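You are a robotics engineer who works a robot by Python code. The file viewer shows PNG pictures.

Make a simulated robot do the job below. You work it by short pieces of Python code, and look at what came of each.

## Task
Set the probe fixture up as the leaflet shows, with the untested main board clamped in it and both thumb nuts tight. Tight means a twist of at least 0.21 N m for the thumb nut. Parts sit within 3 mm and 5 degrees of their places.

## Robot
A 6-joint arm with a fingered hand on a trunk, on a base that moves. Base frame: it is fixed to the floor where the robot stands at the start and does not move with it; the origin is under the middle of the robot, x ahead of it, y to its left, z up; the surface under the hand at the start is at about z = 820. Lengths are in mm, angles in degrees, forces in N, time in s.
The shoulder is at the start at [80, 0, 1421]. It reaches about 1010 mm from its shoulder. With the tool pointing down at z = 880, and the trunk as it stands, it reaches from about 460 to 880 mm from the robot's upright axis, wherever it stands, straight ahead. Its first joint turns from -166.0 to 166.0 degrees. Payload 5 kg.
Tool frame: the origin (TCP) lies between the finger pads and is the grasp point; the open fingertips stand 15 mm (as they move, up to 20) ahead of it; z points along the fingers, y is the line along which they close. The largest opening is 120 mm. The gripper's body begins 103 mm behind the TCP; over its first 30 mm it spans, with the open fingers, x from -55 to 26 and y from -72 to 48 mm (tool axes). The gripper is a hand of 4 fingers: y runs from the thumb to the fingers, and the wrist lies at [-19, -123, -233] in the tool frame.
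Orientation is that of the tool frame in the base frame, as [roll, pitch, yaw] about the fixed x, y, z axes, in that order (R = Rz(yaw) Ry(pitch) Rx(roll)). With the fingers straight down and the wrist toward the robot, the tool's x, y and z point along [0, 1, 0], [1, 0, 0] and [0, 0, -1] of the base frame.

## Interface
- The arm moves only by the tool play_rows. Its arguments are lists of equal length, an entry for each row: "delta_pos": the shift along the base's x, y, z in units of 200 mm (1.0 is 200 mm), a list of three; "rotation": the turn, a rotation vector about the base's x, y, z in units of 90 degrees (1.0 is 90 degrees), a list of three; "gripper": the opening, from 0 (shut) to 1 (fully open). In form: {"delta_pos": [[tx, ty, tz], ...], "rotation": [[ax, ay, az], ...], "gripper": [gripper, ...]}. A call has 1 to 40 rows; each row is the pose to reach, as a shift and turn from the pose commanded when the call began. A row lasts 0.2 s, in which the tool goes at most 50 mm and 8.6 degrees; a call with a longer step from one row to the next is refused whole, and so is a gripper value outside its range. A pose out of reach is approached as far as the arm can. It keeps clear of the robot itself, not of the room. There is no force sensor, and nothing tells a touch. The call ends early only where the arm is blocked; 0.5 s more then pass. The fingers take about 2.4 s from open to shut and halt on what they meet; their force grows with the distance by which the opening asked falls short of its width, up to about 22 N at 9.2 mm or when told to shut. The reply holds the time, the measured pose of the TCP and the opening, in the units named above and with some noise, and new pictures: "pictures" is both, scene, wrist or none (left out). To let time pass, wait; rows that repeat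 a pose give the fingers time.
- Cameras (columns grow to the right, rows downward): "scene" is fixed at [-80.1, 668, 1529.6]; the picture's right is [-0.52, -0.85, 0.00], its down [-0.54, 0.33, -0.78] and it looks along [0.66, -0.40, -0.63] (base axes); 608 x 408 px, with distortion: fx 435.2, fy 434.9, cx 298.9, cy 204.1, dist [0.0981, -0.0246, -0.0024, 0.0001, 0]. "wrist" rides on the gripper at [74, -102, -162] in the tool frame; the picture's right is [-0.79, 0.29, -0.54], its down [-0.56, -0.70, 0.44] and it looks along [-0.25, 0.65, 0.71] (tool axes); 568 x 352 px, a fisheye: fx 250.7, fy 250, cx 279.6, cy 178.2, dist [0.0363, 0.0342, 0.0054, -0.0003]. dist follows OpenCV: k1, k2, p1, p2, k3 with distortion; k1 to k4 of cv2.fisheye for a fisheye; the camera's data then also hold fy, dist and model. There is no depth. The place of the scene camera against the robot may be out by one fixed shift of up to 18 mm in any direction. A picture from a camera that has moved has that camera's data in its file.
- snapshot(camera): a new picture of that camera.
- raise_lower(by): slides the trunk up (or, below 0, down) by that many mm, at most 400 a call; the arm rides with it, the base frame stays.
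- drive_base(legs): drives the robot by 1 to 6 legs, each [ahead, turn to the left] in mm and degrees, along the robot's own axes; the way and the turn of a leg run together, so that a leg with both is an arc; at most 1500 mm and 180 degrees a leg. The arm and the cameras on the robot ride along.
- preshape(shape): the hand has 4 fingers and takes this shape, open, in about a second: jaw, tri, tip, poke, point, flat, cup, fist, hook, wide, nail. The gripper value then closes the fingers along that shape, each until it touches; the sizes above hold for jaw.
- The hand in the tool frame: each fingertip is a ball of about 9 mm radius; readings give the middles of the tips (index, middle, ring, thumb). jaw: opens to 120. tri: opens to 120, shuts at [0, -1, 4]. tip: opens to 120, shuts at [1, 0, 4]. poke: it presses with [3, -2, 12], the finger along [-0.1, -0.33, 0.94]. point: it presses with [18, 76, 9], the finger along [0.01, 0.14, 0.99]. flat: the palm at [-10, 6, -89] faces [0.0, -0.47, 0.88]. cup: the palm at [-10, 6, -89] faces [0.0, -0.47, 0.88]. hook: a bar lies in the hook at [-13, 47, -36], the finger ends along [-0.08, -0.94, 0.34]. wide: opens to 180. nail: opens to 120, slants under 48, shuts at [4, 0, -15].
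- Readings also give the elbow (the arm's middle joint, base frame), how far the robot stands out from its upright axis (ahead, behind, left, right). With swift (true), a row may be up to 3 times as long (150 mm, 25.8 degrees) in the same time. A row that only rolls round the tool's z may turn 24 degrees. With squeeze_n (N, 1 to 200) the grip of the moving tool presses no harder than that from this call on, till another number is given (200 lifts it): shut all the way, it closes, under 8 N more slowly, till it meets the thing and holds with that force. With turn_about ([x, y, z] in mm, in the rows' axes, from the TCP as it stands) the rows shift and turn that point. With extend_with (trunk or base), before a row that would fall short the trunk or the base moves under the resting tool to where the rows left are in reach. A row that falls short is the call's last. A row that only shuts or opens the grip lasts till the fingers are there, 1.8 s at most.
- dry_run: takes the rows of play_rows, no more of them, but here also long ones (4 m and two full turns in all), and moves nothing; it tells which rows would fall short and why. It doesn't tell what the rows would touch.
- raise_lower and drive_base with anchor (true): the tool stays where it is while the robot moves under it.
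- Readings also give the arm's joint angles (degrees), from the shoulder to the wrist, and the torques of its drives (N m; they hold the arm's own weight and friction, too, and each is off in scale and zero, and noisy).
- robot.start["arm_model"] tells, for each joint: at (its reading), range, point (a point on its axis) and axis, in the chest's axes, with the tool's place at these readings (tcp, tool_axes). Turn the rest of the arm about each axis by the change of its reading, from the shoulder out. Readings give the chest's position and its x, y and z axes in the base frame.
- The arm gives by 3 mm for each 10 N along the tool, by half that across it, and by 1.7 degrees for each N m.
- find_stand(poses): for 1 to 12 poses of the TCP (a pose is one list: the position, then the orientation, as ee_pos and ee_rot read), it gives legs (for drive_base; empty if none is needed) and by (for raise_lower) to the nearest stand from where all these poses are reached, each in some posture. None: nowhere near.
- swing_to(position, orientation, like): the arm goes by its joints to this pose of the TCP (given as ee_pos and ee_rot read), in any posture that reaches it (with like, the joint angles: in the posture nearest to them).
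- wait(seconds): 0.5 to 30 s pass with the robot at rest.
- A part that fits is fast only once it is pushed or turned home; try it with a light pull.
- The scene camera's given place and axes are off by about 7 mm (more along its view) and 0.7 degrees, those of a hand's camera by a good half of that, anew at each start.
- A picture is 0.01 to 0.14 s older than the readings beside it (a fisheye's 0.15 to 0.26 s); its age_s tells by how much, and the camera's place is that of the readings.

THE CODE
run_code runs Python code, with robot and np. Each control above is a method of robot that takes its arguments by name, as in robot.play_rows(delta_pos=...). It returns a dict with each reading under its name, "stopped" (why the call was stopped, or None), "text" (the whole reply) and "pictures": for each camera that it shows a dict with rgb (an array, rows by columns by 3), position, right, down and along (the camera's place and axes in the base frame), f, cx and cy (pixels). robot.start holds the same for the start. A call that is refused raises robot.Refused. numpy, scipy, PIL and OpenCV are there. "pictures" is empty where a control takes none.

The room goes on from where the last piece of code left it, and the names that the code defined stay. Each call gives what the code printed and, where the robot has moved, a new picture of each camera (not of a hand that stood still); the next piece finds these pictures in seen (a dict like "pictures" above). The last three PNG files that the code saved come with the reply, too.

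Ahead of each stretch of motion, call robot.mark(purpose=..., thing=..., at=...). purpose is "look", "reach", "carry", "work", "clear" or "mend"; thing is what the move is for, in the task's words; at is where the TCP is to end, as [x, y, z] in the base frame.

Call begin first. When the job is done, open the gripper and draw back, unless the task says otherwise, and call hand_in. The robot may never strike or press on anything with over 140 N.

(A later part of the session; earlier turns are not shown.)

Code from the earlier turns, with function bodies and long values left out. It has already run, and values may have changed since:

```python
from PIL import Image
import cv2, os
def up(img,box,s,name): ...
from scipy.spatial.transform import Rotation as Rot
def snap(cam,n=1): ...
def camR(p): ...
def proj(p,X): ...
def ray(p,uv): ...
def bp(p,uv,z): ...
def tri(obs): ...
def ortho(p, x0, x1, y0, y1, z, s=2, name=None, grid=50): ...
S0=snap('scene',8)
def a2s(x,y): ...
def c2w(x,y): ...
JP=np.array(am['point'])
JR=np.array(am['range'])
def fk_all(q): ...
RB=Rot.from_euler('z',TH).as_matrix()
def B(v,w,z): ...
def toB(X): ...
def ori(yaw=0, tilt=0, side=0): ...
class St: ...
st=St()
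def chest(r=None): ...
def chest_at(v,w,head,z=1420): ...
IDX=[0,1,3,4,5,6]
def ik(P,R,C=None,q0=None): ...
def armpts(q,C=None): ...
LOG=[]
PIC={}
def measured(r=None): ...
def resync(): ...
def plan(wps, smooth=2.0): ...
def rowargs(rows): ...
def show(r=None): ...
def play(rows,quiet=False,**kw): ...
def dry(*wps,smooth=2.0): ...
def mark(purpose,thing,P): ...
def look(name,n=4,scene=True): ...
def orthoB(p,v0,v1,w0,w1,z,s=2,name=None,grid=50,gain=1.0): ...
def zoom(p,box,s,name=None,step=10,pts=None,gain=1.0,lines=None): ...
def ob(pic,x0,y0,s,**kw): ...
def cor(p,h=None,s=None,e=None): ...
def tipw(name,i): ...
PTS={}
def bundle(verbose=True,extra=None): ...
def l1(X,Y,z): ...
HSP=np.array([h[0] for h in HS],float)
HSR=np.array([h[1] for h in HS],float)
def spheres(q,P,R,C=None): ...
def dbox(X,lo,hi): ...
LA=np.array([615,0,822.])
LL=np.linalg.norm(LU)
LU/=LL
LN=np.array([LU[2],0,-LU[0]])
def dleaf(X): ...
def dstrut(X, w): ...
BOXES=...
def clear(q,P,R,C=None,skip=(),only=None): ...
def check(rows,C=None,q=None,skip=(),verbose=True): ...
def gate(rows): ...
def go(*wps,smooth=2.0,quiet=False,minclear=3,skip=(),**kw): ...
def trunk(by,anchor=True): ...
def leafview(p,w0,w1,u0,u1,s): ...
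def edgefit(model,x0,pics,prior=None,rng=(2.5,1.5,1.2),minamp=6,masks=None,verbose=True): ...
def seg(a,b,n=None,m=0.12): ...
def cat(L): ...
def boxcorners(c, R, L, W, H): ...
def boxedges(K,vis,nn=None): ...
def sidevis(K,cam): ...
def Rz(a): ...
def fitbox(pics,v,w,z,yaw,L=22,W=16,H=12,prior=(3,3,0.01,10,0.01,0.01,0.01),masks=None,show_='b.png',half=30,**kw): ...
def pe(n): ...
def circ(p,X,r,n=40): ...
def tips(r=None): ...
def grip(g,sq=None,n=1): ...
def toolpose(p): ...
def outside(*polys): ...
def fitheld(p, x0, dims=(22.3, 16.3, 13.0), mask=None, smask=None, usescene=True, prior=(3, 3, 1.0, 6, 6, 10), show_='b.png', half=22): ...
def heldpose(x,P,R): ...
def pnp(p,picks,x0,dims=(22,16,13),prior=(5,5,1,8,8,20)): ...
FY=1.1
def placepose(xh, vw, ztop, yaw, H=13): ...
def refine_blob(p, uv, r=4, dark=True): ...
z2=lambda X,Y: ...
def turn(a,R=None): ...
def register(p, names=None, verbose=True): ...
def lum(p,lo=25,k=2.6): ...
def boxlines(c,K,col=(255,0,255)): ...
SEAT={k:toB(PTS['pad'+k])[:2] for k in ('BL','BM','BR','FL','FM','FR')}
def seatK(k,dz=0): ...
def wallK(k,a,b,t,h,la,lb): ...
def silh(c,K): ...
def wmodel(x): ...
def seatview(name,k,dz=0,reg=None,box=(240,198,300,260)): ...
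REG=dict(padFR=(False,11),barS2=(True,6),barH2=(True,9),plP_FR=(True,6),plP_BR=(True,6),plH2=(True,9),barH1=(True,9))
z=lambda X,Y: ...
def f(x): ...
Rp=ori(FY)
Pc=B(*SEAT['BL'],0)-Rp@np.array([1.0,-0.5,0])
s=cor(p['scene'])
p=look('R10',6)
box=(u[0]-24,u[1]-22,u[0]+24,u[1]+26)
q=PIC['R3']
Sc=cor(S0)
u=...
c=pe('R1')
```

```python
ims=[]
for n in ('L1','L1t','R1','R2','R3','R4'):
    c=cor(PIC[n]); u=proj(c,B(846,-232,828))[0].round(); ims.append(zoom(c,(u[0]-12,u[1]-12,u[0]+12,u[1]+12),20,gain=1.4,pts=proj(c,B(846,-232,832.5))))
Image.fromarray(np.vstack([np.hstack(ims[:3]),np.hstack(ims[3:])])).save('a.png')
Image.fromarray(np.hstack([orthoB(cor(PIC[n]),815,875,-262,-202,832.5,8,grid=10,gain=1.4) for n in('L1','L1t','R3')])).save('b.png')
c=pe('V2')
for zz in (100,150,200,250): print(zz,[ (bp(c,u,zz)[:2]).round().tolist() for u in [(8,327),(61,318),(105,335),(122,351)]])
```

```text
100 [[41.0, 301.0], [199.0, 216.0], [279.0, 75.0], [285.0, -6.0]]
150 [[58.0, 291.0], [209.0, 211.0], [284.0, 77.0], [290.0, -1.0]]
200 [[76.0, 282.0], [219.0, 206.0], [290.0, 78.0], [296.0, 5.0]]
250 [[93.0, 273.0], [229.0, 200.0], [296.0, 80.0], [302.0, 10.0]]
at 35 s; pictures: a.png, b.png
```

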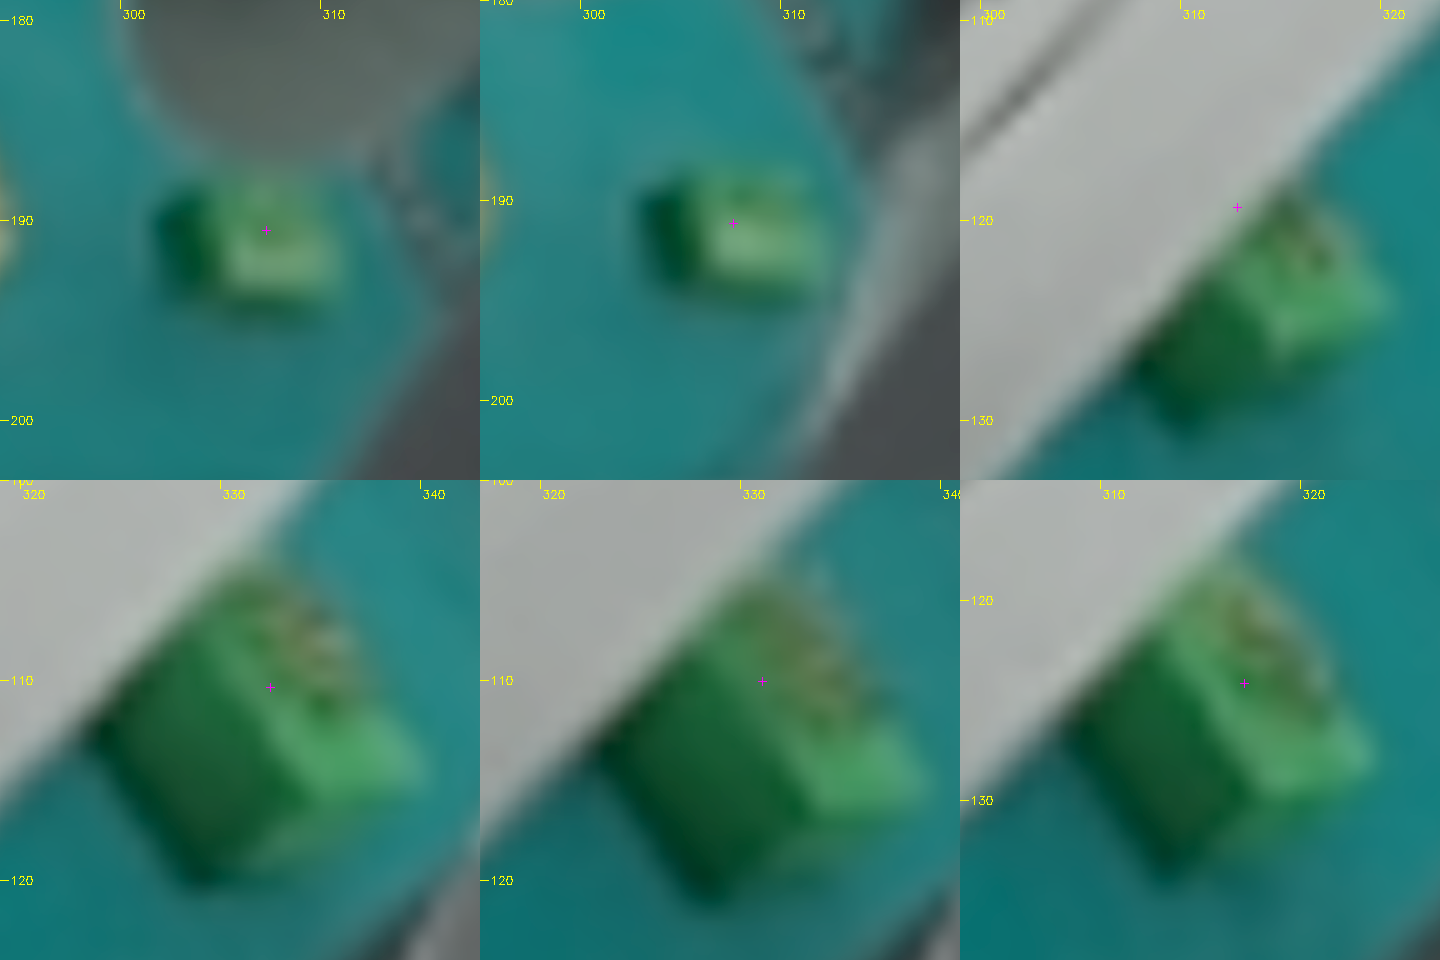

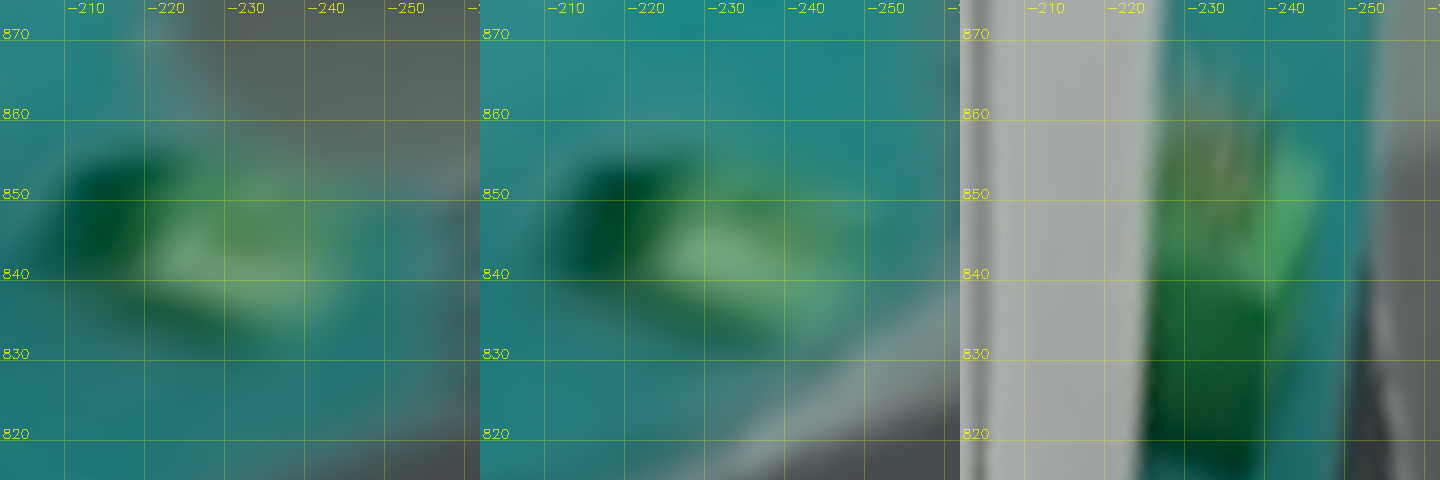

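```python
Ts0,TZ=fk_all(np.zeros(7)); SH=(Ts0[1]@np.r_[JP[1],1])[:3]; EL0=(Ts0[3]@np.r_[JP[3],1])[:3]; WR0=(Ts0[5]@np.r_[JP[5],1])[:3]
WT=TZ[:3,:3].T@(WR0-TZ[:3,3]); U0=(EL0-SH)[[0,2]]; F0=(WR0-EL0)[[0,2]]; LUa=np.linalg.norm(U0); LFa=np.linalg.norm(F0)
aU=np.arctan2(U0[0],-U0[1]); aF=np.arctan2(F0[0],-F0[1])
def Ry(a): c,s=np.cos(a),np.sin(a); return np.array([[c,0,s],[0,1,0],[-s,0,c]])
def Rzr(a): c,s=np.cos(a),np.sin(a); return np.array([[c,-s,0],[s,c,0],[0,0,1]])
def aik(P,R,C,flip=False):
    Rc=C[:3,:3].T@R; W=C[:3,:3].T@(P-C[:3,3])+Rc@WT-SH
    h=np.arctan2(W[1],W[0]); r=np.hypot(W[0],W[1]); D=np.linalg.norm(W); over=max(0,D-(LUa+LFa-0.01)); D-=over
    bend=np.pi-np.arccos(np.clip((LUa**2+LFa**2-D*D)/(2*LUa*LFa),-1,1)); al=np.arccos(np.clip((LUa**2+D*D-LFa**2)/(2*LUa*D),-1,1))
    q2=np.arctan2(r,-W[2])-al-aU; q4=bend+aU-aF
    M=(Rzr(h)@Ry(-q2-q4)).T@Rc@TZ[:3,:3].T     # = Rz(-q5) Ry(-q6) Rz(-q7)
    b=np.arccos(np.clip(M[2,2],-1,1)); a=np.arctan2(M[1,2],M[0,2]); c=np.arctan2(M[2,1],-M[2,0])
    if flip: b=-b; a+=np.pi; c+=np.pi
    wrap=lambda t:(np.degrees(t)+180)%360-180
    return np.array([wrap(-h),np.degrees(q2),0,np.degrees(q4),wrap(-a),-np.degrees(b),wrap(-c)]),over
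print(aik(*measured(),chest()),st.r['joint angles'])
def ik(P,R,C=None,q0=None):
    C=chest() if C is None else C; q0=np.array(st.r['joint angles'] if q0 is None else q0,float)
    q,over=min((aik(P,R,C,f) for f in (False,True)),key=lambda s:np.abs(s[0]-q0).sum())
    viol=np.maximum(np.maximum(JR[:,0]-q,q-JR[:,1]),0)[IDX].sum()
    return q,over+viol
def spheres(q,P,R,C=None):
    C=chest() if C is None else C
    A=C[:3,:3]@Rzr(-np.radians(q[0])); S=C[:3,:3]@SH+C[:3,3]; E=S+A@Ry(-np.radians(q[1]))@(EL0-SH); W=P+R@WT
    F=W+A@Ry(-np.radians(q[1]+q[3]))@np.array([0,0,231.])
    pts=[S+(E-S)*t for t in np.linspace(0.3,1,6)]+[F+(W-F)*t for t in np.linspace(0,1,13)]
    return toB(np.r_[np.array(pts),P+HSP@R.T]),np.r_[[62]*5+[72]+list(np.linspace(52,46,13)),HSR]
BOXES['tray']=([735,-400,820],[925,-305,848]); BOXES.pop('leaf2')
def dleaf2(X):
    Y=np.c_[(X-LA-[125,0,0])@LU,X[:,1],(X-LA-[125,0,0])@LN]; return dbox(Y,[0,-940,-1],[LL,-505,5])
def clear(q,P,R,C=None,skip=(),only=None):
    X,r=spheres(q,P,R,C); D=dict(leaf=dleaf(X),sL=dstrut(X,122),sR=dstrut(X,-130),wall=927-X[:,0],leaf2=dleaf2(X))
    for k,(lo,hi) in BOXES.items(): D[k]=dbox(X,lo,hi)
    D['table']=np.where(np.isin(np.arange(len(X)),[19,20]),999,X[:,2]-822)
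    return {k:(round(float((d-r).min()),1),int((d-r).argmin())) for k,d in D.items() if k not in skip}
BASEPOLY=np.array([(302,-82),(302,82),(228,212),(60,300),(-100,340),(-298,260),(-298,-260),(-100,-340),(60,-300),(228,-212)],np.float32)
LEGS=[(473,-230),(472,-317),(473,385),(490,-1108)]
def baseclear(v,w,h):
    Rm=Rz(-h)[:2,:2]; return min(-cv2.pointPolygonTest(BASEPOLY,tuple(map(float,Rm@(np.array(l)-[v,w]+[a,b]))),True) for l in LEGS for a in(-25,25) for b in(-25,25))
def score(P,R,C,skip=('base','table','plate','rack','tray','postL','postR')):
    q,e=ik(P,R,C,np.array([0,30,0,80,0,-70,0.])); cl=clear(q,P,R,C,skip); k=min(cl,key=lambda k:cl[k][0])
    return e,cl[k][0],k,cl[k][1],q
GP=dict(green=(846,-233,834,[70]),nutB=(866,-171,834,range(50,131,10)),blkB=(881,-88,834,range(50,131,10)))
for (v,w,h) in [(120,-150,-20),(120,-270,0),(120,-400,0),(120,-400,-20),(120,-500,20),(200,-600,20),(280,-650,20),(262,64,-20),(290,70,0)]:
    print('stand',v,w,h,'legs',round(baseclear(v,w,h)))
    for n,(a,b,z_,yaws) in GP.items():
        best=None
        for zc in range(1100,1561,20):
            for yaw in yaws:
              for side in ((0,) if n=='green' else (0,-10,10)):
                e,cl,k,i,q=score(B(a,b,z_),ori(yaw)@Rot.from_euler('y',side,degrees=True).as_matrix(),chest_at(v,w,h,zc))
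                if e==0 and q[3]>22 and (best is None or cl>best[0]): best=(cl,k,i,zc,yaw,side,q.round())
        print('   ',n,best)
```

```text
(array([-39.6,  -7.7,   0. , 105.2, -12.6, -62.6,  20.9]), 0) [-39.6, -7.7, 0.0, 105.1, -12.5, -62.6, 20.9]
stand 120 -150 -20 legs 25
    green (18.8, 'wall', 34, 1120, 70, 0, array([  -4.,   53.,    0.,   71.,   41., -114.,  -65.]))
    nutB (13.8, 'leaf', 13, 1400, 90, -10, array([ -10.,   49.,    0.,   32.,   39.,  -81., -110.]))
    blkB (-42.4, 'leaf', 17, 1400, 50, -10, array([-21.,  32.,   0.,  63.,  24., -65., -57.]))
stand 120 -270 0 legs 25
    green (18.8, 'wall', 34, 1100, 70, 0, array([   8.,   52.,    0.,   78.,   40., -115.,  -55.]))
    nutB (22.2, 'leaf', 9, 1160, 90, -10, array([   2.,   49.,    0.,   72.,   40., -108.,  -78.]))
    blkB (-32.5, 'wall', 34, 1100, 60, 10, array([  -4.,   57.,    0.,   64.,   36., -103.,  -38.]))
stand 120 -400 0 legs 25
    green (18.8, 'wall', 34, 1100, 70, 0, array([  -4.,   51.,    0.,   80.,   36., -110.,  -47.]))
    nutB (22.2, 'wall', 34, 1100, 90, -10, array([  -9.,   55.,    0.,   71.,   36., -106.,  -67.]))
    blkB (-11.2, 'leaf', 9, 1100, 100, -10, array([-15.,  64.,   0.,  51.,  36., -99., -77.]))
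stand 120 -400 -20 legs 29
    green (18.8, 'wall', 34, 1100, 70, 0, array([ -27.,   52.,    0.,   78.,   34., -108.,  -46.]))
    nutB (22.2, 'wall', 34, 1100, 90, -10, array([ -32.,   56.,    0.,   68.,   35., -103.,  -67.]))
    blkB (-8.4, 'leaf', 10, 1100, 100, -10, array([-37.,  67.,   0.,  45.,  36., -95., -77.]))
stand 120 -500 20 legs 59
    green (18.8, 'wall', 34, 1100, 70, 0, array([   9.,   53.,    0.,   76.,   32., -105.,  -44.]))
    nutB (22.2, 'wall', 34, 1100, 90, -10, array([   5.,   58.,    0.,   64.,   33., -100.,  -65.]))
    blkB (-3.4, 'leaf', 11, 1100, 100, -10, array([ -1.,  71.,   0.,  36.,  34., -90., -77.]))
stand 200 -600 20 legs 54
    green (18.8, 'wall', 34, 1100, 70, 0, array([  -2.,   47.,    0.,   89.,   28., -107.,  -33.]))
    nutB (22.2, 'wall', 34, 1100, 90, -10, array([  -6.,   52.,    0.,   77.,   29., -101.,  -54.]))
    blkB (7.2, 'wall', 34, 1100, 90, -10, array([-12.,  60.,   0.,  59.,  26., -91., -54.]))
stand 280 -650 20 legs 40
    green (18.8, 'wall', 34, 1100, 70, 0, array([ -10.,   42.,    0.,  101.,   24., -111.,  -25.]))
    nutB (22.2, 'wall', 34, 1100, 90, -10, array([ -14.,   47.,    0.,   89.,   26., -104.,  -46.]))
    blkB (7.2, 'wall', 34, 1100, 90, -10, array([-19.,  55.,   0.,  72.,  22., -94., -46.]))
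stand 262 64 -20 legs 22
    green (18.8, 'wall', 34, 1440, 70, 0, array([  19.,   40.,    0.,   41.,   35.,  -94., -110.]))
    nutB (-15.0, 'leaf', 14, 1540, 70, -10, array([  14.,   34.,    0.,   35.,   40.,  -74., -120.]))
    blkB (-18.6, 'leaf', 13, 1540, 90, -10, array([   5.,   40.,    0.,   23.,   38.,  -76., -132.]))
stand 290 70 0 legs 23
    green (18.8, 'wall', 34, 1480, 70, 0, array([  43.,   45.,    0.,   26.,   34.,  -87., -120.]))
    nutB (-15.4, 'leaf', 13, 1540, 80, -10, array([  38.,   40.,    0.,   24.,   37.,  -78., -134.]))
    blkB (-16.2, 'wall', 34, 1560, 70, 0, array([  30.,   38.,    0.,   23.,   38.,  -73., -115.]))
at 35 s; pictures: none, as the robot has not moved
```

```python
def dryat(P,R,C):
    # ask the robot about a pose as it would be seen from another stand (same trunk height as now)
    Cn=chest(); M=Cn@np.linalg.inv(C); P2=M[:3,:3]@P+M[:3,3]; R2=M[:3,:3]@R
    rows=plan([dict(P=P2,R=R2)],smooth=0.1)
    if len(rows)>40: rows=[rows[i] for i in np.round(np.linspace(0,len(rows)-1,40)).astype(int)]
    return robot.dry_run(**rowargs(rows))['text'].split('\n')[0][:170]
for v in (130,180,230):
  for h in (-20,):
    for zc in (1550,1440):
      for yaw in (0,90,-90):
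        C=chest_at(v,70,h,zc); P=B(476,70,880); q,e=ik(P,ori(yaw),C,np.array([0,30,0,80,0,-70,0.]))
        print(v,h,zc,yaw,q.round(),round(e,1),dryat(P,ori(yaw),C))
```

```text
130 -20 1550 0 [-23. -32.   0. 117.  -2. -47.   4.] 0.0 would fall short: row 2, 3, 4, 5 (row 2: the arm would meet the robot's body; short by 5.0 mm and 0.0 degrees; no clear posture reaches the last pose from here; it does w
130 -20 1550 90 [  -2.  -10.    0.  102.   36. -102. -104.] 0.0 every row is in reach
130 -20 1550 -90 [ -51.  -12.    0.  103.  -33. -109.  115.] 0.0 every row is in reach
130 -20 1440 0 [-23. -33.   0. 136.  -2. -65.   3.] 0.0 would fall short: row 2, 3, 4, 5 (row 2: the arm would meet the robot's body; short by 5.0 mm and 0.0 degrees; no clear posture reaches the last pose from here; it does w
130 -20 1440 90 [  -2.   -9.    0.  119.   40. -117.  -92.] 1.9 would fall short: row 12 (row 12: joint 5 at its end (1 is at the shoulder); short by 5.0 mm and 2.0 degrees; no clear posture reaches the last pose from here; it does wi
130 -20 1440 -90 [ -51.  -11.    0.  121.  -39. -124.  103.] 9.3 would fall short: row 12, 13 (row 12: joint 5 at its end (1 is at the shoulder); short by 15.0 mm and 7.0 degrees; no clear posture reaches the last pose from here; it do
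180 -20 1550 0 [-25. -40.   0. 119.  -4. -43.   7.] 0.0 would fall short: row 2, 3, 4, 5, 6 (row 2: the arm would meet the robot's body; short by 7.0 mm and 0.0 degrees; no clear posture reaches the last pose from here; it doe
180 -20 1550 90 [   2.  -17.    0.  107.   35. -103. -107.] 0.0 would fall short: row 5, 6, 7, 8, 9, 10, 11, 12 (row 5: the arm would meet the robot's body; short by 19.0 mm and 7.0 degrees; another posture of the arm reaches the last
180 -20 1550 -90 [ -57.  -18.    0.  108.  -31. -111.  121.] 0.0 every row is in reach
180 -20 1440 0 [-25. -42.   0. 139.  -3. -60.   5.] 0.0 would fall short: row 2, 3, 4, 5, 6 (row 2: the arm would meet the robot's body; short by 6.0 mm and 0.0 degrees; no clear posture reaches the last pose from here; it doe
180 -20 1440 90 [   2.  -16.    0.  125.   39. -118.  -95.] 3.2 would fall short: row 5, 6, 7, 8, 9, 10, 11, 12 (row 5: the arm would meet the robot's body; short by 18.0 mm and 7.0 degrees; no clear posture reaches the last pose from
180 -20 1440 -90 [ -57.  -17.    0.  126.  -37. -127.  109.] 11.8 would fall short: row 11, 12, 13 (row 11: joint 5 at its end (1 is at the shoulder); short by 8.0 mm and 3.0 degrees; no clear posture reaches the last pose from here; it
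230 -20 1550 0 [-29. -46.   0. 121.  -9. -38.  15.] 0.0 would fall short: row 2, 3, 4, 5, 6, 7 (row 2: the arm would meet the robot's body; short by 9.0 mm and 0.0 degrees; no clear posture reaches the last pose from here; it 
230 -20 1550 90 [   7.  -23.    0.  112.   34. -104. -113.] 0.0 would fall short: row 4, 5, 6, 7, 8, 9, 10, 11, 12 (row 4: the arm would meet the robot's body; short by 24.0 mm and 8.0 degrees; the last pose is in reach with the trunk
230 -20 1550 -90 [ -65.  -23.    0.  112.  -28. -114.  129.] 0.0 every row is in reach
230 -20 1440 0 [-29. -51.   0. 141.  -7. -53.  12.] 0.0 would fall short: row 2, 3, 4, 5, 6, 7 (row 2: the arm would meet the robot's body; short by 9.0 mm and 0.0 degrees; no clear posture reaches the last pose from here; it 
230 -20 1440 90 [   7.  -23.    0.  130.   38. -120. -101.] 4.5 would fall short: row 4, 5, 6, 7, 8, 9, 10, 11, 12 (row 4: the arm would meet the robot's body; short by 24.0 mm and 7.0 degrees; the last pose is in reach with the trunk
230 -20 1440 -90 [ -65.  -23.    0.  130.  -34. -130.  118.] 14.8 would fall short: row 11, 12, 13 (row 11: joint 5 at its end (1 is at the shoulder); short by 21.0 mm and 6.0 degrees; the last pose is in reach with the trunk moved by -
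at 35 s; pictures: scene, wrist
```

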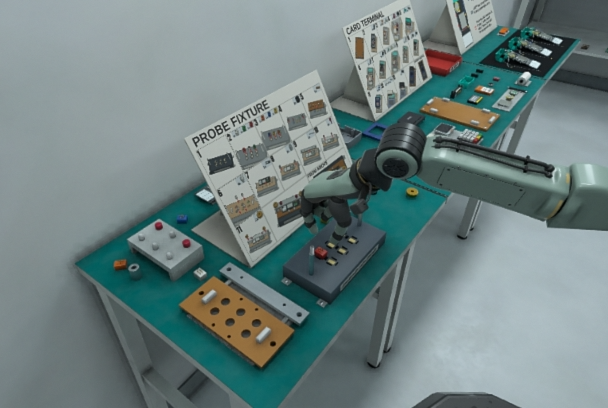

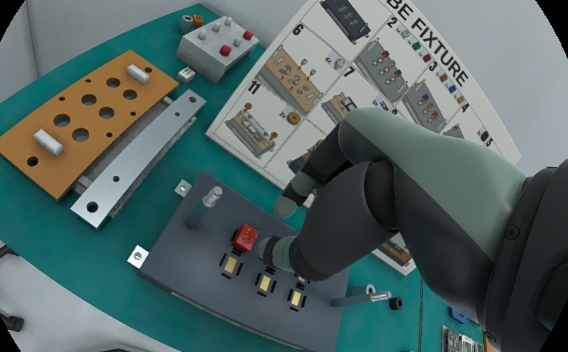

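```python
mark('reach','green probe block',B(846,-233,835))
go(dict(P=B(515,5,955),R=ori(70),g=0.3)); tips()
p=look('G1',6); c=register(p,dict(REG,padFL=(False,11),padFM=(False,11),padBM=(False,11),padBR=(False,11)))
u=proj(c,seatK('BL')).mean(0).round(); box=(u[0]-20,u[1]-20,u[0]+20,u[1]+20); print(box)
Image.fromarray(np.hstack([zoom(lum(p,5,2.5),box,17),zoom(p,box,17,gain=1.5,lines=boxlines(c,seatK('BL')))])).save('a.png')
```

```text
rows 12 ik err 0 joint margin 19.4 max dq 13.1 q end [ -7.9   6.8   0.   96.1  36.8 -95.6 -76. ] 
  near: {'postR': (11.5, 19, 10)}
t 37.4 bench [515.6   5.2 956.2] err [0.6 0.2 1.2] [ 0.  -0.   0.1] w 33.9 q [-7.8, 6.7, 0.0, 96.3, 36.8, -95.8, -75.9] stopped None
tips [ 0.1 26.1  5.2] [  0.1 -27.9   2.9] mid [ 0.1 -0.9  4. ] gap 36.0 width 33.9
reg [-0.91, 1.57, -0.33, -0.32, -0.0, -0.04] {'padFR': [-0.0, -0.3], 'barS2': [-0.1, 0.2], 'barH2': [-0.1, 0.3], 'plP_FR': [-0.0, 0.1], 'plP_BR': [0.1, 0.2], 'plH2': [0.0, 0.0], 'barH1': [0.2, -0.1], 'padFL': [-0.1, 0.1], 'padFM': [-0.5, -0.3], 'padBM': [0.2, -0.1], 'padBR': [0.1, -0.1]}
(np.float64(213.0), np.float64(149.0), np.float64(253.0), np.float64(189.0))
at 37 s; pictures: scene, wrist, a.png
```

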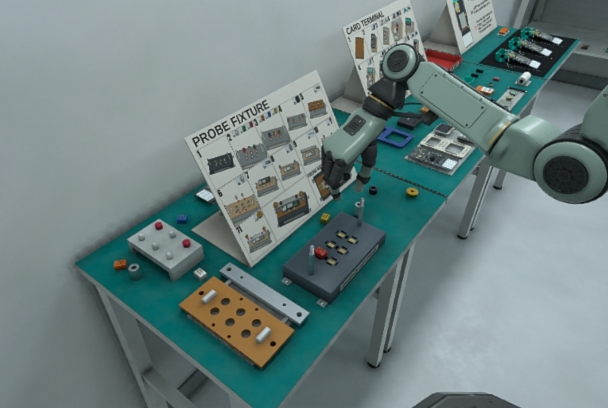

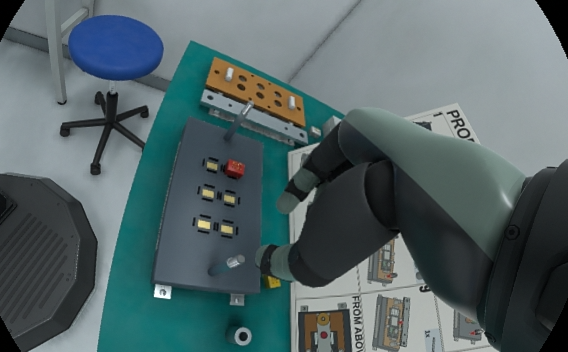

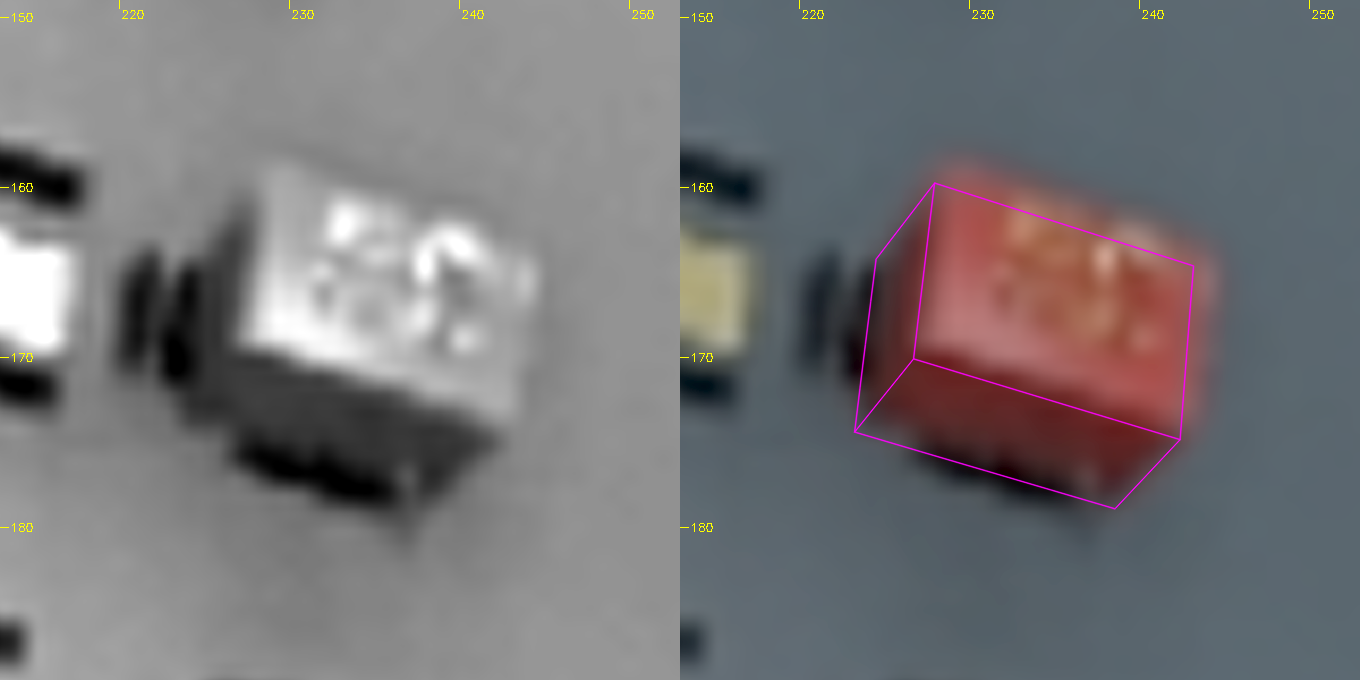

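```python
cG1=c
views=[cor(S0),pe('L1'),pe('V1'),pe('V2'),pe('R5'),cG1]
orthoB(cG1,-300,700,-200,1100,480,1.0,'b.png',grid=100)
def tmodel(x):
    a,b,cc,d,z=x
    L=[seg(B(a+b*-260,-260,z),B(a+b*400,400,z),120),seg(B(420,cc+d*(420-650),z),B(900,cc+d*(900-650),z),90)]
    return [cat(L)]*len(views)
def tealedge(p):
    hsv=cv2.cvtColor(p['rgb'],cv2.COLOR_RGB2HSV); teal=((hsv[...,1]>110)&(abs(hsv[...,0].astype(int)-88)<10)).astype(np.uint8); grey=((hsv[...,1]<45)&(hsv[...,2]>70)).astype(np.uint8)
    k=np.ones((7,7),np.uint8); m=cv2.dilate(teal,k)&cv2.dilate(grey,k)
    return lambda u:m[np.clip(u[:,1].round().astype(int),0,m.shape[0]-1),np.clip(u[:,0].round().astype(int),0,m.shape[1]-1)]>0
xt=edgefit(tmodel,[394,-0.005,426,0.005,819],views,[5,.02,5,.02,5],rng=(3,2,1.5,1.2),masks=[tealedge(v) for v in views])
# cylinders: top and foot of the grey and the black spacer
def ring(c,r,n=36,a0=0,a1=360):
    t=np.radians(np.linspace(a0,a1,n,endpoint=(a1-a0)<360)); return c+r*np.c_[np.cos(t),np.sin(t),0*t],np.c_[-np.sin(t),np.cos(t),0*t]
def cyl(c,r,H,cam,ri=None,c0=None,sides=True,foot=True):
    d=cam-(c if c0 is None else c0); a=np.degrees(np.arctan2(d[1],d[0])); L=[ring(c,r)]
    if ri: L.append(ring(c,ri,20))
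    if foot: L.append(ring(c-[0,0,H],r,14,a-65,a+65))
    if sides:
        for s_ in (-90,90):
            e=c+r*np.array([np.cos(np.radians(a+s_)),np.sin(np.radians(a+s_)),0]); L.append(seg(e,e-[0,0,H],6))
    return cat(L)
def fitcyl(vs,v,w,z,r,H,ri,prior=(2,2,2,1,3,1),show_='a.png',half=24,masks=None,**kw):
    x=edgefit(lambda x:[cyl(B(*x[:3]),x[3],x[4],q['position'],x[5] if ri else None,B(v,w,z),**kw) for q in vs],[v,w,z,r,H,ri or 0],vs,prior,rng=(2,1.2,1.0),masks=masks)
    if show_:
        ims=[]
        for q,e in zip(vs,edgefit.pts):
            X=cyl(B(*x[:3]),x[3],x[4],q['position'],x[5] if ri else None,**kw)[0]; U=proj(q,X); m=U.mean(0).round(); s_=max(4,min(16,int(1450/len(vs)/(2*half))))
            im=zoom(q,(m[0]-half,m[1]-half,m[0]+half,m[1]+half),s_,gain=1.4)
            for u in U: cv2.circle(im,(int((u[0]-m[0]+half)*s_),int((u[1]-m[1]+half)*s_)),1,(255,0,255),-1)
            ims.append(im)
        Image.fromarray(np.hstack(ims)).save(show_)
    return x
xg=fitcyl([pe('R1'),pe('V2'),pe('L1'),cG1],534.7,-89.4,848.7,10,30,4.7)
xb=fitcyl([pe('R1'),cor(S0),pe('L1'),pe('V1')],551.3,-186.2,832.5,10,14,4.7,show_='c.png')
```

```text
fit [386.2, -0.02, 424.95, 0.02, 817.44] n [208, 57, 54, 58, 71, 168] mad px 0.15
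fit [534.6, -89.63, 849.2, 9.88, 30.1, 5.28] n [69, 76, 79, 74] mad px 0.15
fit [551.45, -185.84, 833.91, 10.76, 14.23, 5.32] n [76, 71, 68, 71] mad px 0.19
at 37 s; pictures: b.png, a.png, c.png
```

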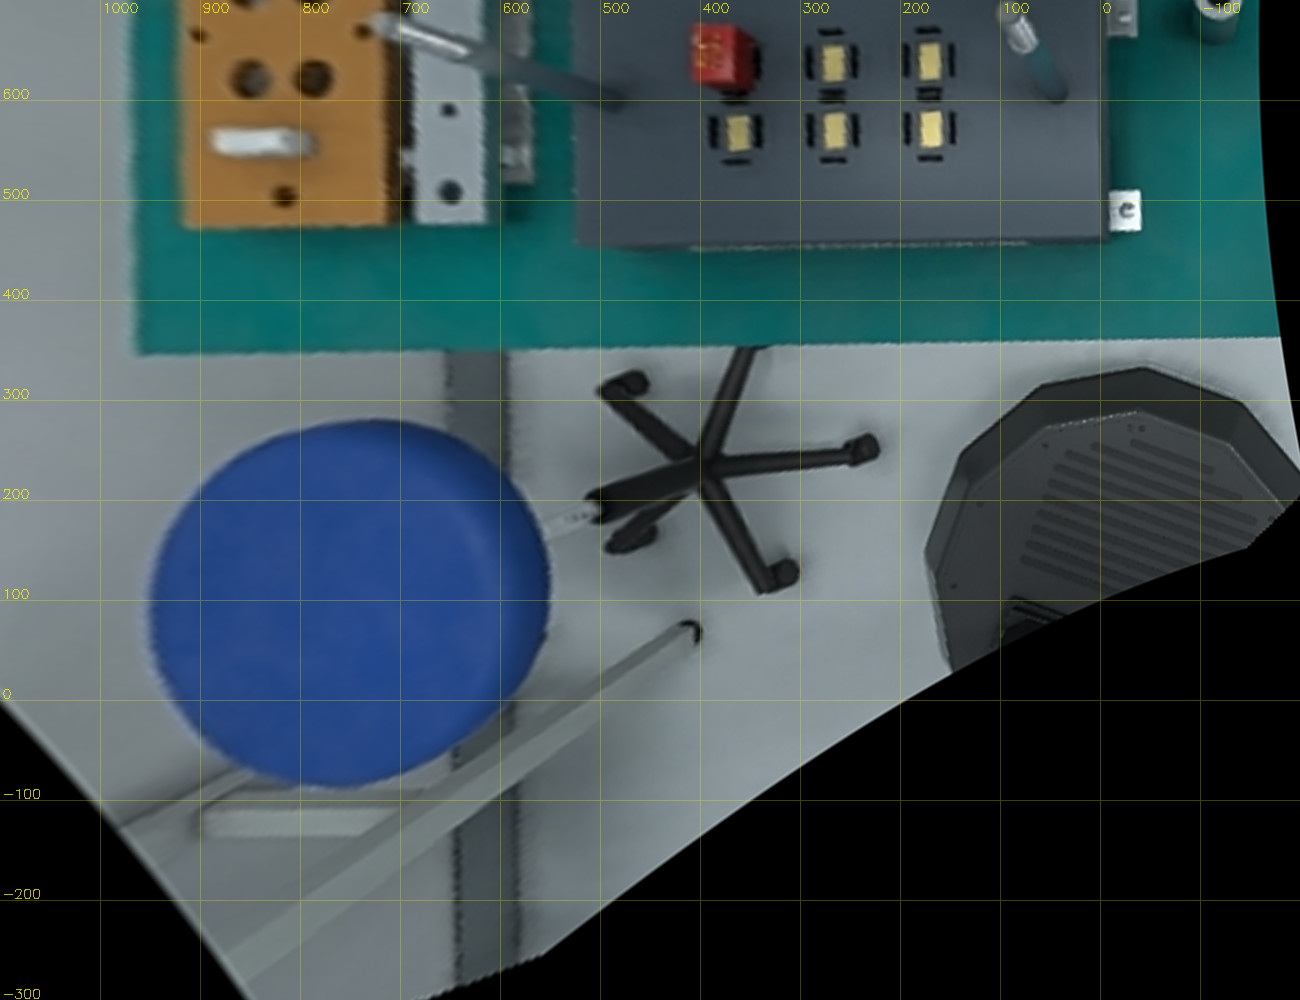

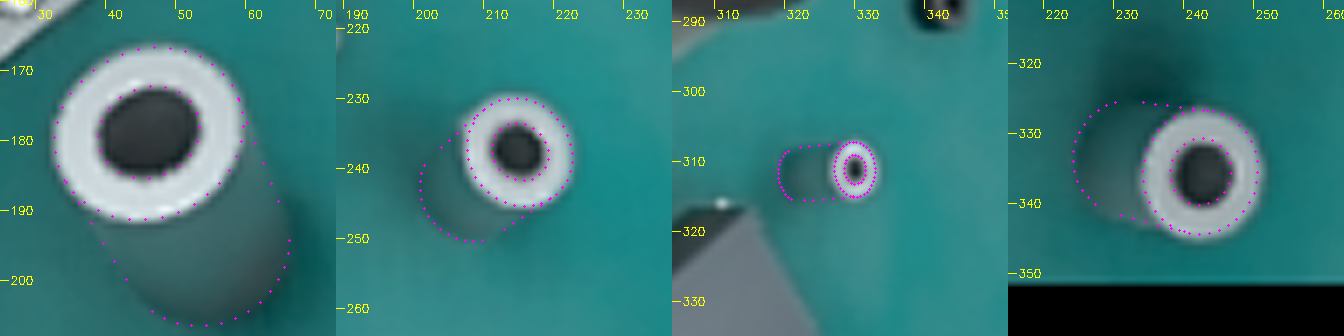

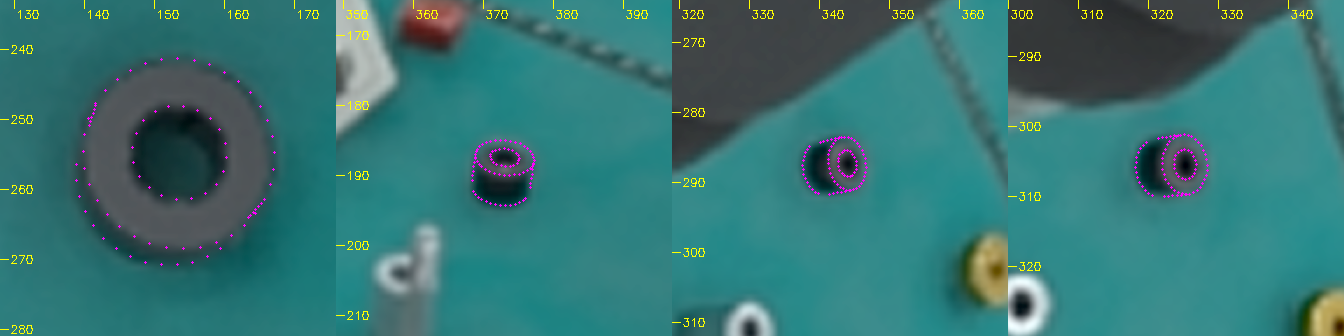

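```python
ZT=819.0; ZB=853.0
def seatK(k,dz=0): return boxcorners(B(*SEAT[k],ZB+14+dz),RB@Rz(FY),22,16,14)
def clear(q,P,R,C=None,skip=(),only=None):
    X,r=spheres(q,P,R,C); D=dict(leaf=dleaf(X),sL=dstrut(X,122),sR=dstrut(X,-130),wall=928-0.02*X[:,1]-X[:,0],leaf2=dleaf2(X))
    for k,(lo,hi) in BOXES.items(): D[k]=dbox(X,lo,hi)
    D['table']=np.where(np.isin(np.arange(len(X)),[19,20]),999,X[:,2]-820)
    return {k:(round(float((d-r).min()),1),int((d-r).argmin())) for k,d in D.items() if k not in skip}
cast=[toB(bp(cG1,u,30))[:2] for u in [(95,169),(65,131),(145,112),(98,100)]]; print('casters',cast)
def baseclear(v,w,h=0):
    d=[np.hypot(max(abs(v-a)-25,0),max(abs(w-b)-25,0))-298 for a,b in LEGS]+[np.hypot(v-a,w-b)-298-30 for a,b in cast]; return np.round(d)
print(baseclear(150,-55),baseclear(140,100),baseclear(200,100),baseclear(280,75))
for stand in [(140,95,60),(140,95,45),(190,100,60),(140,95,80)]:
    C=chest_at(*stand,1550)
    for n,P,yaw in [('BR0',B(505,31,872),0),('FM90',B(476,70,872),90),('FM-90',B(476,70,872),-90)]:
        q,e=ik(P,ori(yaw),C,np.array([0,30,0,80,0,-70,0.])); print(stand,n,q.round(),round(e,1),dryat(P,ori(yaw),C)[:110])
def drive(legs,anchor=False):
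    C0=chest(); P0,R0=measured()
    r=robot.drive_base(legs=legs,anchor=anchor); st.r=r; LOG.append({k:v for k,v in r.items() if k!='pictures'})
    if not anchor: resync()
    show(); x,y,h=r['robot x, y, heading']; print('base',toB([x,y,0])[:2],round(h-20,1),'chest',toB(r['chest position']))
    if r['stopped']: print(r['text']); resync(); raise RuntimeError(r['stopped'])
    resync()
def ridecheck(legs,n=12):
    # clearance of the riding arm along the legs
    C=chest(); T=np.eye(4); T[:3,:3]=st.R; T[:3,3]=st.P; Tl=np.linalg.inv(C)@T; q=np.array(st.r['joint angles']); worst={}; bc=999
    for a,t in legs:
        for i in range(n):
            D=np.eye(4); D[:3,:3]=Rz(t/n); D[:3,3]=Rz(t/n/2)@[a/n,0,0]; C=C@D; T=C@Tl
            for k,v in clear(q,T[:3,3],T[:3,:3],C).items():
                if k not in worst or v[0]<worst[k][0]: worst[k]=v
            bc=min(bc,baseclear(*toB(C[:3,3])[:2]).min())
    print('ride: base',toB(C[:3,3]),'tcp',toB(T[:3,3]),'base clear',bc,{k:v for k,v in worst.items() if v[0]<40}); return min(min(v[0] for v in worst.values()),bc)
C=chest_at(150,-55,-20,1370); Pg=B(846,-233,837)
sv=(st.P.copy(),st.R.copy()); st.P=B(670,-335,985)
check(plan([dict(P=B(810,-290,925)),dict(P=Pg+[0,0,40]),dict(P=Pg)]),C,ik(st.P,st.R,C)[0]); st.P,st.R=sv
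```

```text
casters [array([138.9, 453.2]), array([-72. , 591.7]), array([251. , 858.5]), array([ -7.8, 831.2])]
[ 36.  82. 213. 777. 180. 356. 591. 572.] [135. 200. 105. 929.  25. 207. 439. 418.] [ 95. 165.  61. 914.  30. 234. 432. 432.] [ 29. 105.  33. 875.  76. 297. 456. 481.]
(140, 95, 60) BR0 [ 97. -18.   0. 106.  25. -60. -44.] 0.0 would fall short: row 6, 7, 8, 9, 10, 11, 12, 13, 14, 15, 16, 17, 18, 19, 20, 21 (row 6: the arm would meet th
(140, 95, 60) FM90 [  95.    1.    0.   89.   32. -110. -119.] 0.0 every row is in reach
(140, 95, 60) FM-90 [ 54. -14.   0. 104. -37. -93.  95.] 0.0 would fall short: row 4, 5, 6, 7, 8, 9, 10, 11, 12, 13, 14, 15, 16, 17 (row 4: joint 5 at its end (1 is at the
(140, 95, 45) BR0 [ 82. -20.   0. 109.  25. -60. -44.] 0.0 would fall short: row 6, 7, 8, 9, 10, 11, 12, 13, 14, 15, 16, 17, 18, 19 (row 6: the arm would meet the robot'
(140, 95, 45) FM90 [  79.   -2.    0.   93.   32. -110. -118.] 0.0 every row is in reach
(140, 95, 45) FM-90 [ 36. -16.   0. 105. -37. -95.  98.] 0.0 would fall short: row 5, 6, 7, 8, 9, 10, 11, 12, 13, 14, 15, 16, 17, 18, 19 (row 5: joint 5 at its end (1 is a
(190, 100, 60) BR0 [106. -22.   0. 110.  29. -63. -54.] 0.0 would fall short: row 6, 7, 8, 9, 10, 11, 12, 13, 14, 15, 16, 17, 18, 19, 20, 21 (row 6: the arm would meet th
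(190, 100, 60) FM90 [ 100.   -5.    0.   95.   30. -113. -123.] 0.0 would fall short: row 6, 7, 8, 9, 10, 11, 12, 13, 14 (row 6: the arm would meet the robot's body; short by 39.
(190, 100, 60) FM-90 [ 54. -21.   0. 109. -37. -92.  96.] 0.0 would fall short: row 4, 5, 6, 7, 8, 9, 10, 11, 12, 13, 14, 15, 16, 17 (row 4: joint 5 at its end (1 is at the
(140, 95, 80) BR0 [115. -14.   0. 104.  24. -60. -42.] 0.0 would fall short: row 5, 6, 7, 8, 9, 10, 11, 12, 13, 14, 15, 16, 17, 18, 19, 20, 21, 22, 23 (row 5: the arm wo
(140, 95, 80) FM90 [ 114.    4.    0.   85.   32. -109. -118.] 0.0 would fall short: row 5, 6, 7, 8, 9, 10, 11, 12, 13, 14, 15, 16, 17 (row 5: the arm would meet the robot's bod
(140, 95, 80) FM-90 [ 76. -11.   0. 101. -37. -92.  93.] 0.0 would fall short: row 4, 5, 6, 7, 8, 9, 10, 11, 12, 13, 14, 15, 16, 17 (row 4: joint 5 at its end (1 is at the
rows 9 ik err 13.4 joint margin -13.4 max dq 8.2 q end [  4.5  45.4   0.   44.1  36.9 -92.3 -94. ] 
  near: {'wall': (24.3, 34, 7), 'table': (27.0, 21, 8)}
at 37 s; pictures: scene, wrist
```

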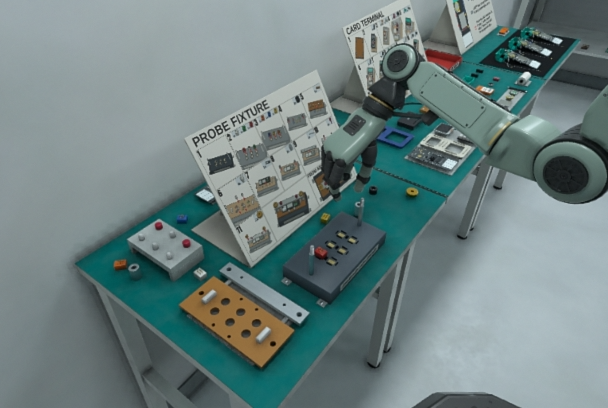

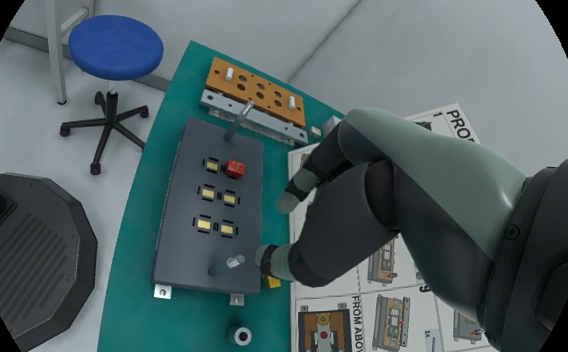

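```python
go(dict(P=B(525,-130,1000)),dict(P=B(525,-280,1010)))
assert ridecheck([[160,0]])>15
drive([[160,0]])
go(dict(P=B(790,-315,1025),R=ori(70)),dict(P=B(843,-240,1030)),minclear=12)
C=chest(); 
for dz in (50,100,150):
    C2=C.copy(); C2[2,3]-=dz; print(dz,{k:v for k,v in clear(np.array(st.r['joint angles']),st.P-[0,0,dz],st.R,C2).items() if v[0]<45})
p=look('G2',4); zoom(p,(100,60,400,352),4.5,'a.png',gain=1.3)
```

```text
rows 9 ik err 0 joint margin 2.6 max dq 5.3 q end [  21.3   28.3    0.    73.7   37.3 -112.4  -99.8] 
  near: {'postR': (15.1, 19, 0)}
t 39.7 bench [ 525.5 -280.4 1010.5] err [ 0.5 -0.4  0.5] [ 0. -0. -0.] w 33.9 q [21.4, 28.5, 0.0, 73.6, 37.3, -112.4, -99.8] stopped None
ride: base [ 150.1  -54.6 1549.7] tcp [ 675.4 -334.7 1010. ] base clear 36.0 {}
t 41.3 bench [ 671.6 -334.1 1012.9] err [0. 0. 0.] [0. 0. 0.] w 33.9 q [21.4, 28.3, 0.0, 73.8, 37.2, -112.4, -99.7] stopped None
base [147.7 -52.8] -20.2 chest [ 146.3  -52.8 1550.5]
rows 8 ik err 0 joint margin 3.2 max dq 7.5 q end [  5.2  46.1   0.   44.5  36.9 -93.8 -93.7] 
  near: {'wall': (27.5, 34, 7)}
t 43.4 bench [ 845.1 -241.2 1027.3] err [ 2.1 -1.2 -2.7] [-0.   0.2 -0.3] w 33.9 q [5.1, 45.9, 0.0, 45.0, 36.8, -93.8, -93.4] stopped None
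50 {'wall': (27.5, 34)}
100 {'wall': (27.5, 34)}
150 {'wall': (27.5, 34)}
at 43 s; pictures: scene, wrist, a.png
```

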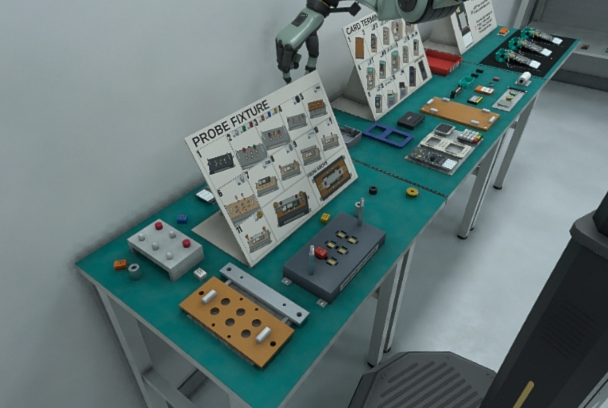

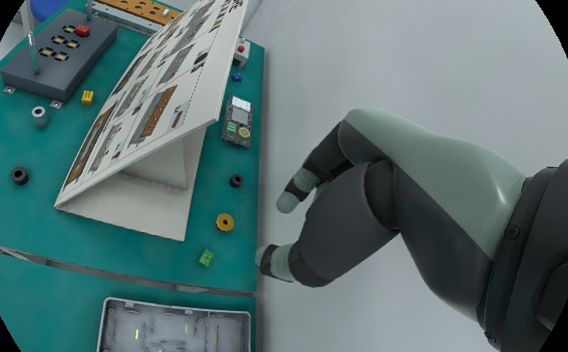

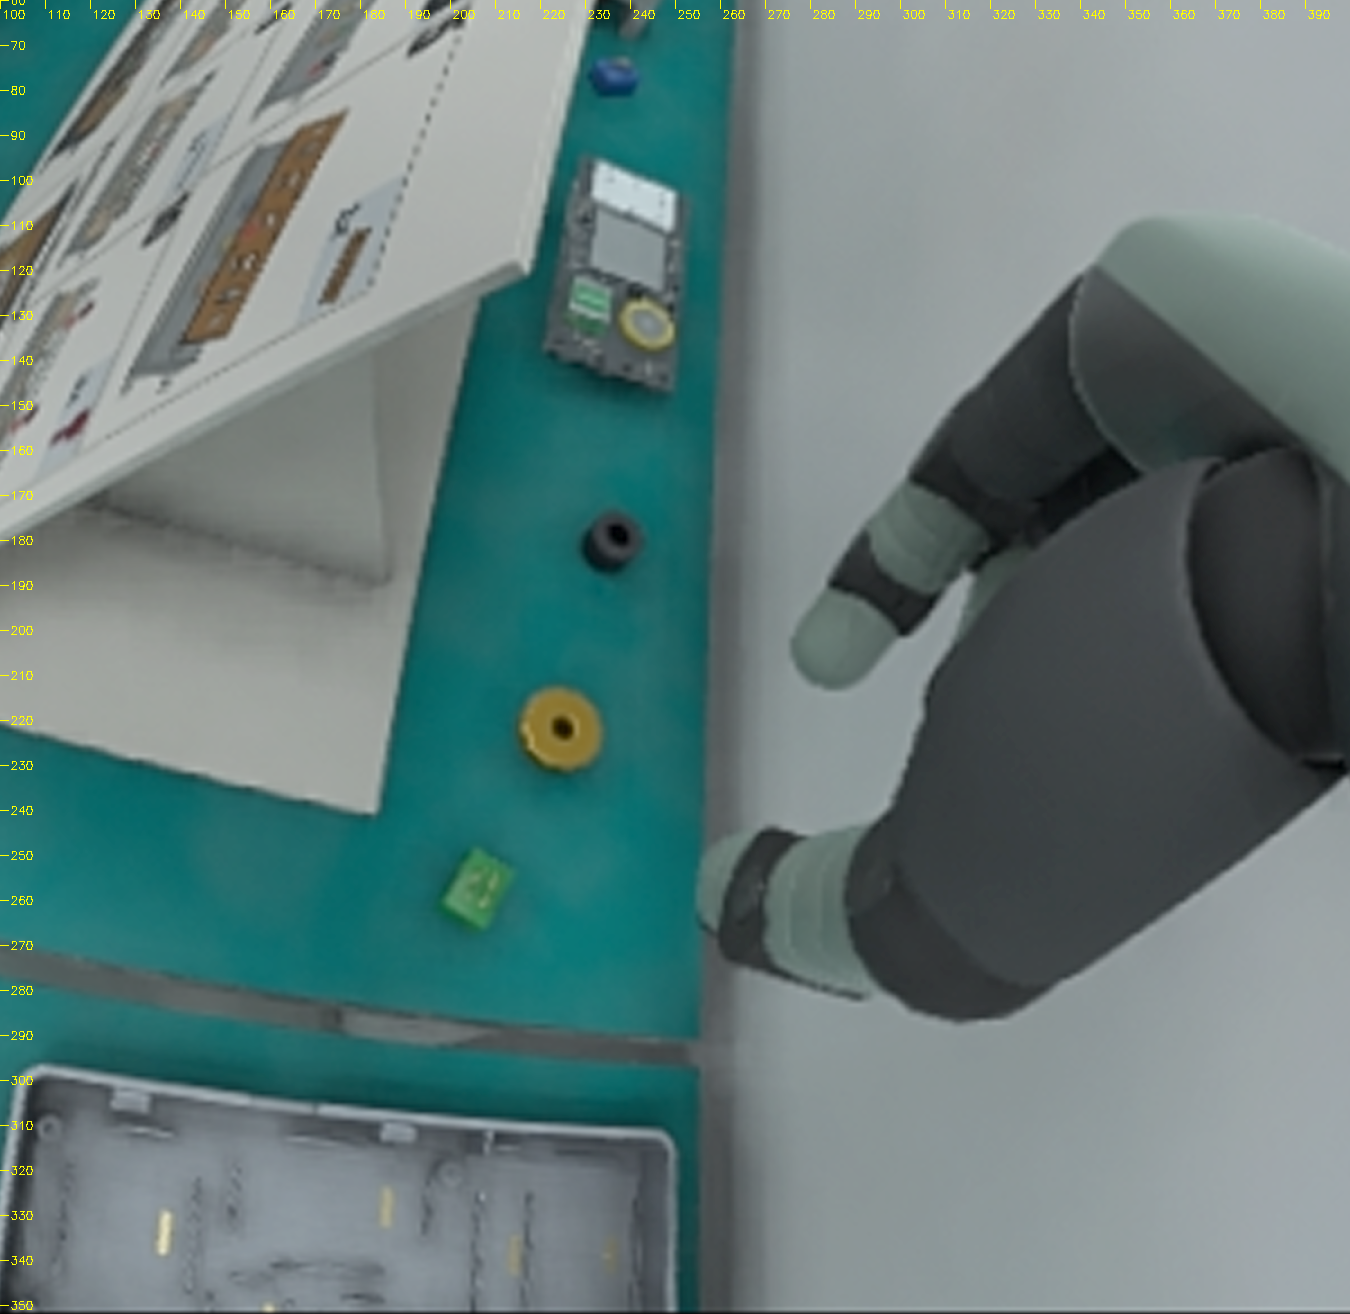

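```python
resync()
p=PIC['G2']; c=cor(p)
for k,dark,r_ in [('greyA',True,9),('padFR',False,11),('padBR',False,11),('padFM',False,11)]:
    u=proj(c,PTS[k])[0]; print(k,u,refine_blob(p,u,r_*250/np.linalg.norm(PTS[k]-c['position']),dark)-u)
print('leafTR',proj(c,PTS['leafTR']),(100+520/4.5,60+262/4.5))
x=fitbox([c],846,-233,833,70,H=13,prior=(4,4,.01,10,.01,.01,.01),show_=None)
mark('reach','green probe block',B(846,-233,837))
r=robot.raise_lower(by=-150); st.r=r; st.P=st.P-[0,0,150]; show(); tips()
p=look('G3',4); c=cor(p)
x=fitbox([c],*x[:4],H=13,prior=(4,4,.01,10,.01,.01,.01),masks=[outside([(255,245),(262,242.5),(300,241),(300,270),(252,270)])],half=22)
zoom(p,(150,0,330,200),6.5,'a.png',gain=1.3)
```

```text
greyA [ 38.8 111.3] [-0.9 -0.3]
padFR [47.2 52.2] [-0.6 -0.2]
padBR [61.4 57. ] [-0.7 -0.5]
padFM [58.8 40.1] [-0.3 -0.2]
leafTR [[220.  124.5]] (215.55555555555554, 118.22222222222223)
fit [843.96, -232.97, 833.0, 69.54, 22.0, 16.0, 13.0] n [51] mad px 0.11
t 45.9 bench [ 846.4 -241.1  877.5] err [1.3 0.1 0.2] [-0.  -0.1 -0. ] w 33.9 q [5.2, 46.1, 0.0, 44.5, 36.9, -93.5, -93.6] stopped None
tips [ 0.9 27.   4.9] [  0.  -27.8   3.1] mid [ 0.5 -0.4  4. ] gap 36.8 width 33.9
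fit [841.86, -232.53, 833.0, 68.78, 22.0, 16.0, 13.0] n [71] mad px 0.06
at 46 s; pictures: scene, wrist, b.png, a.png
```

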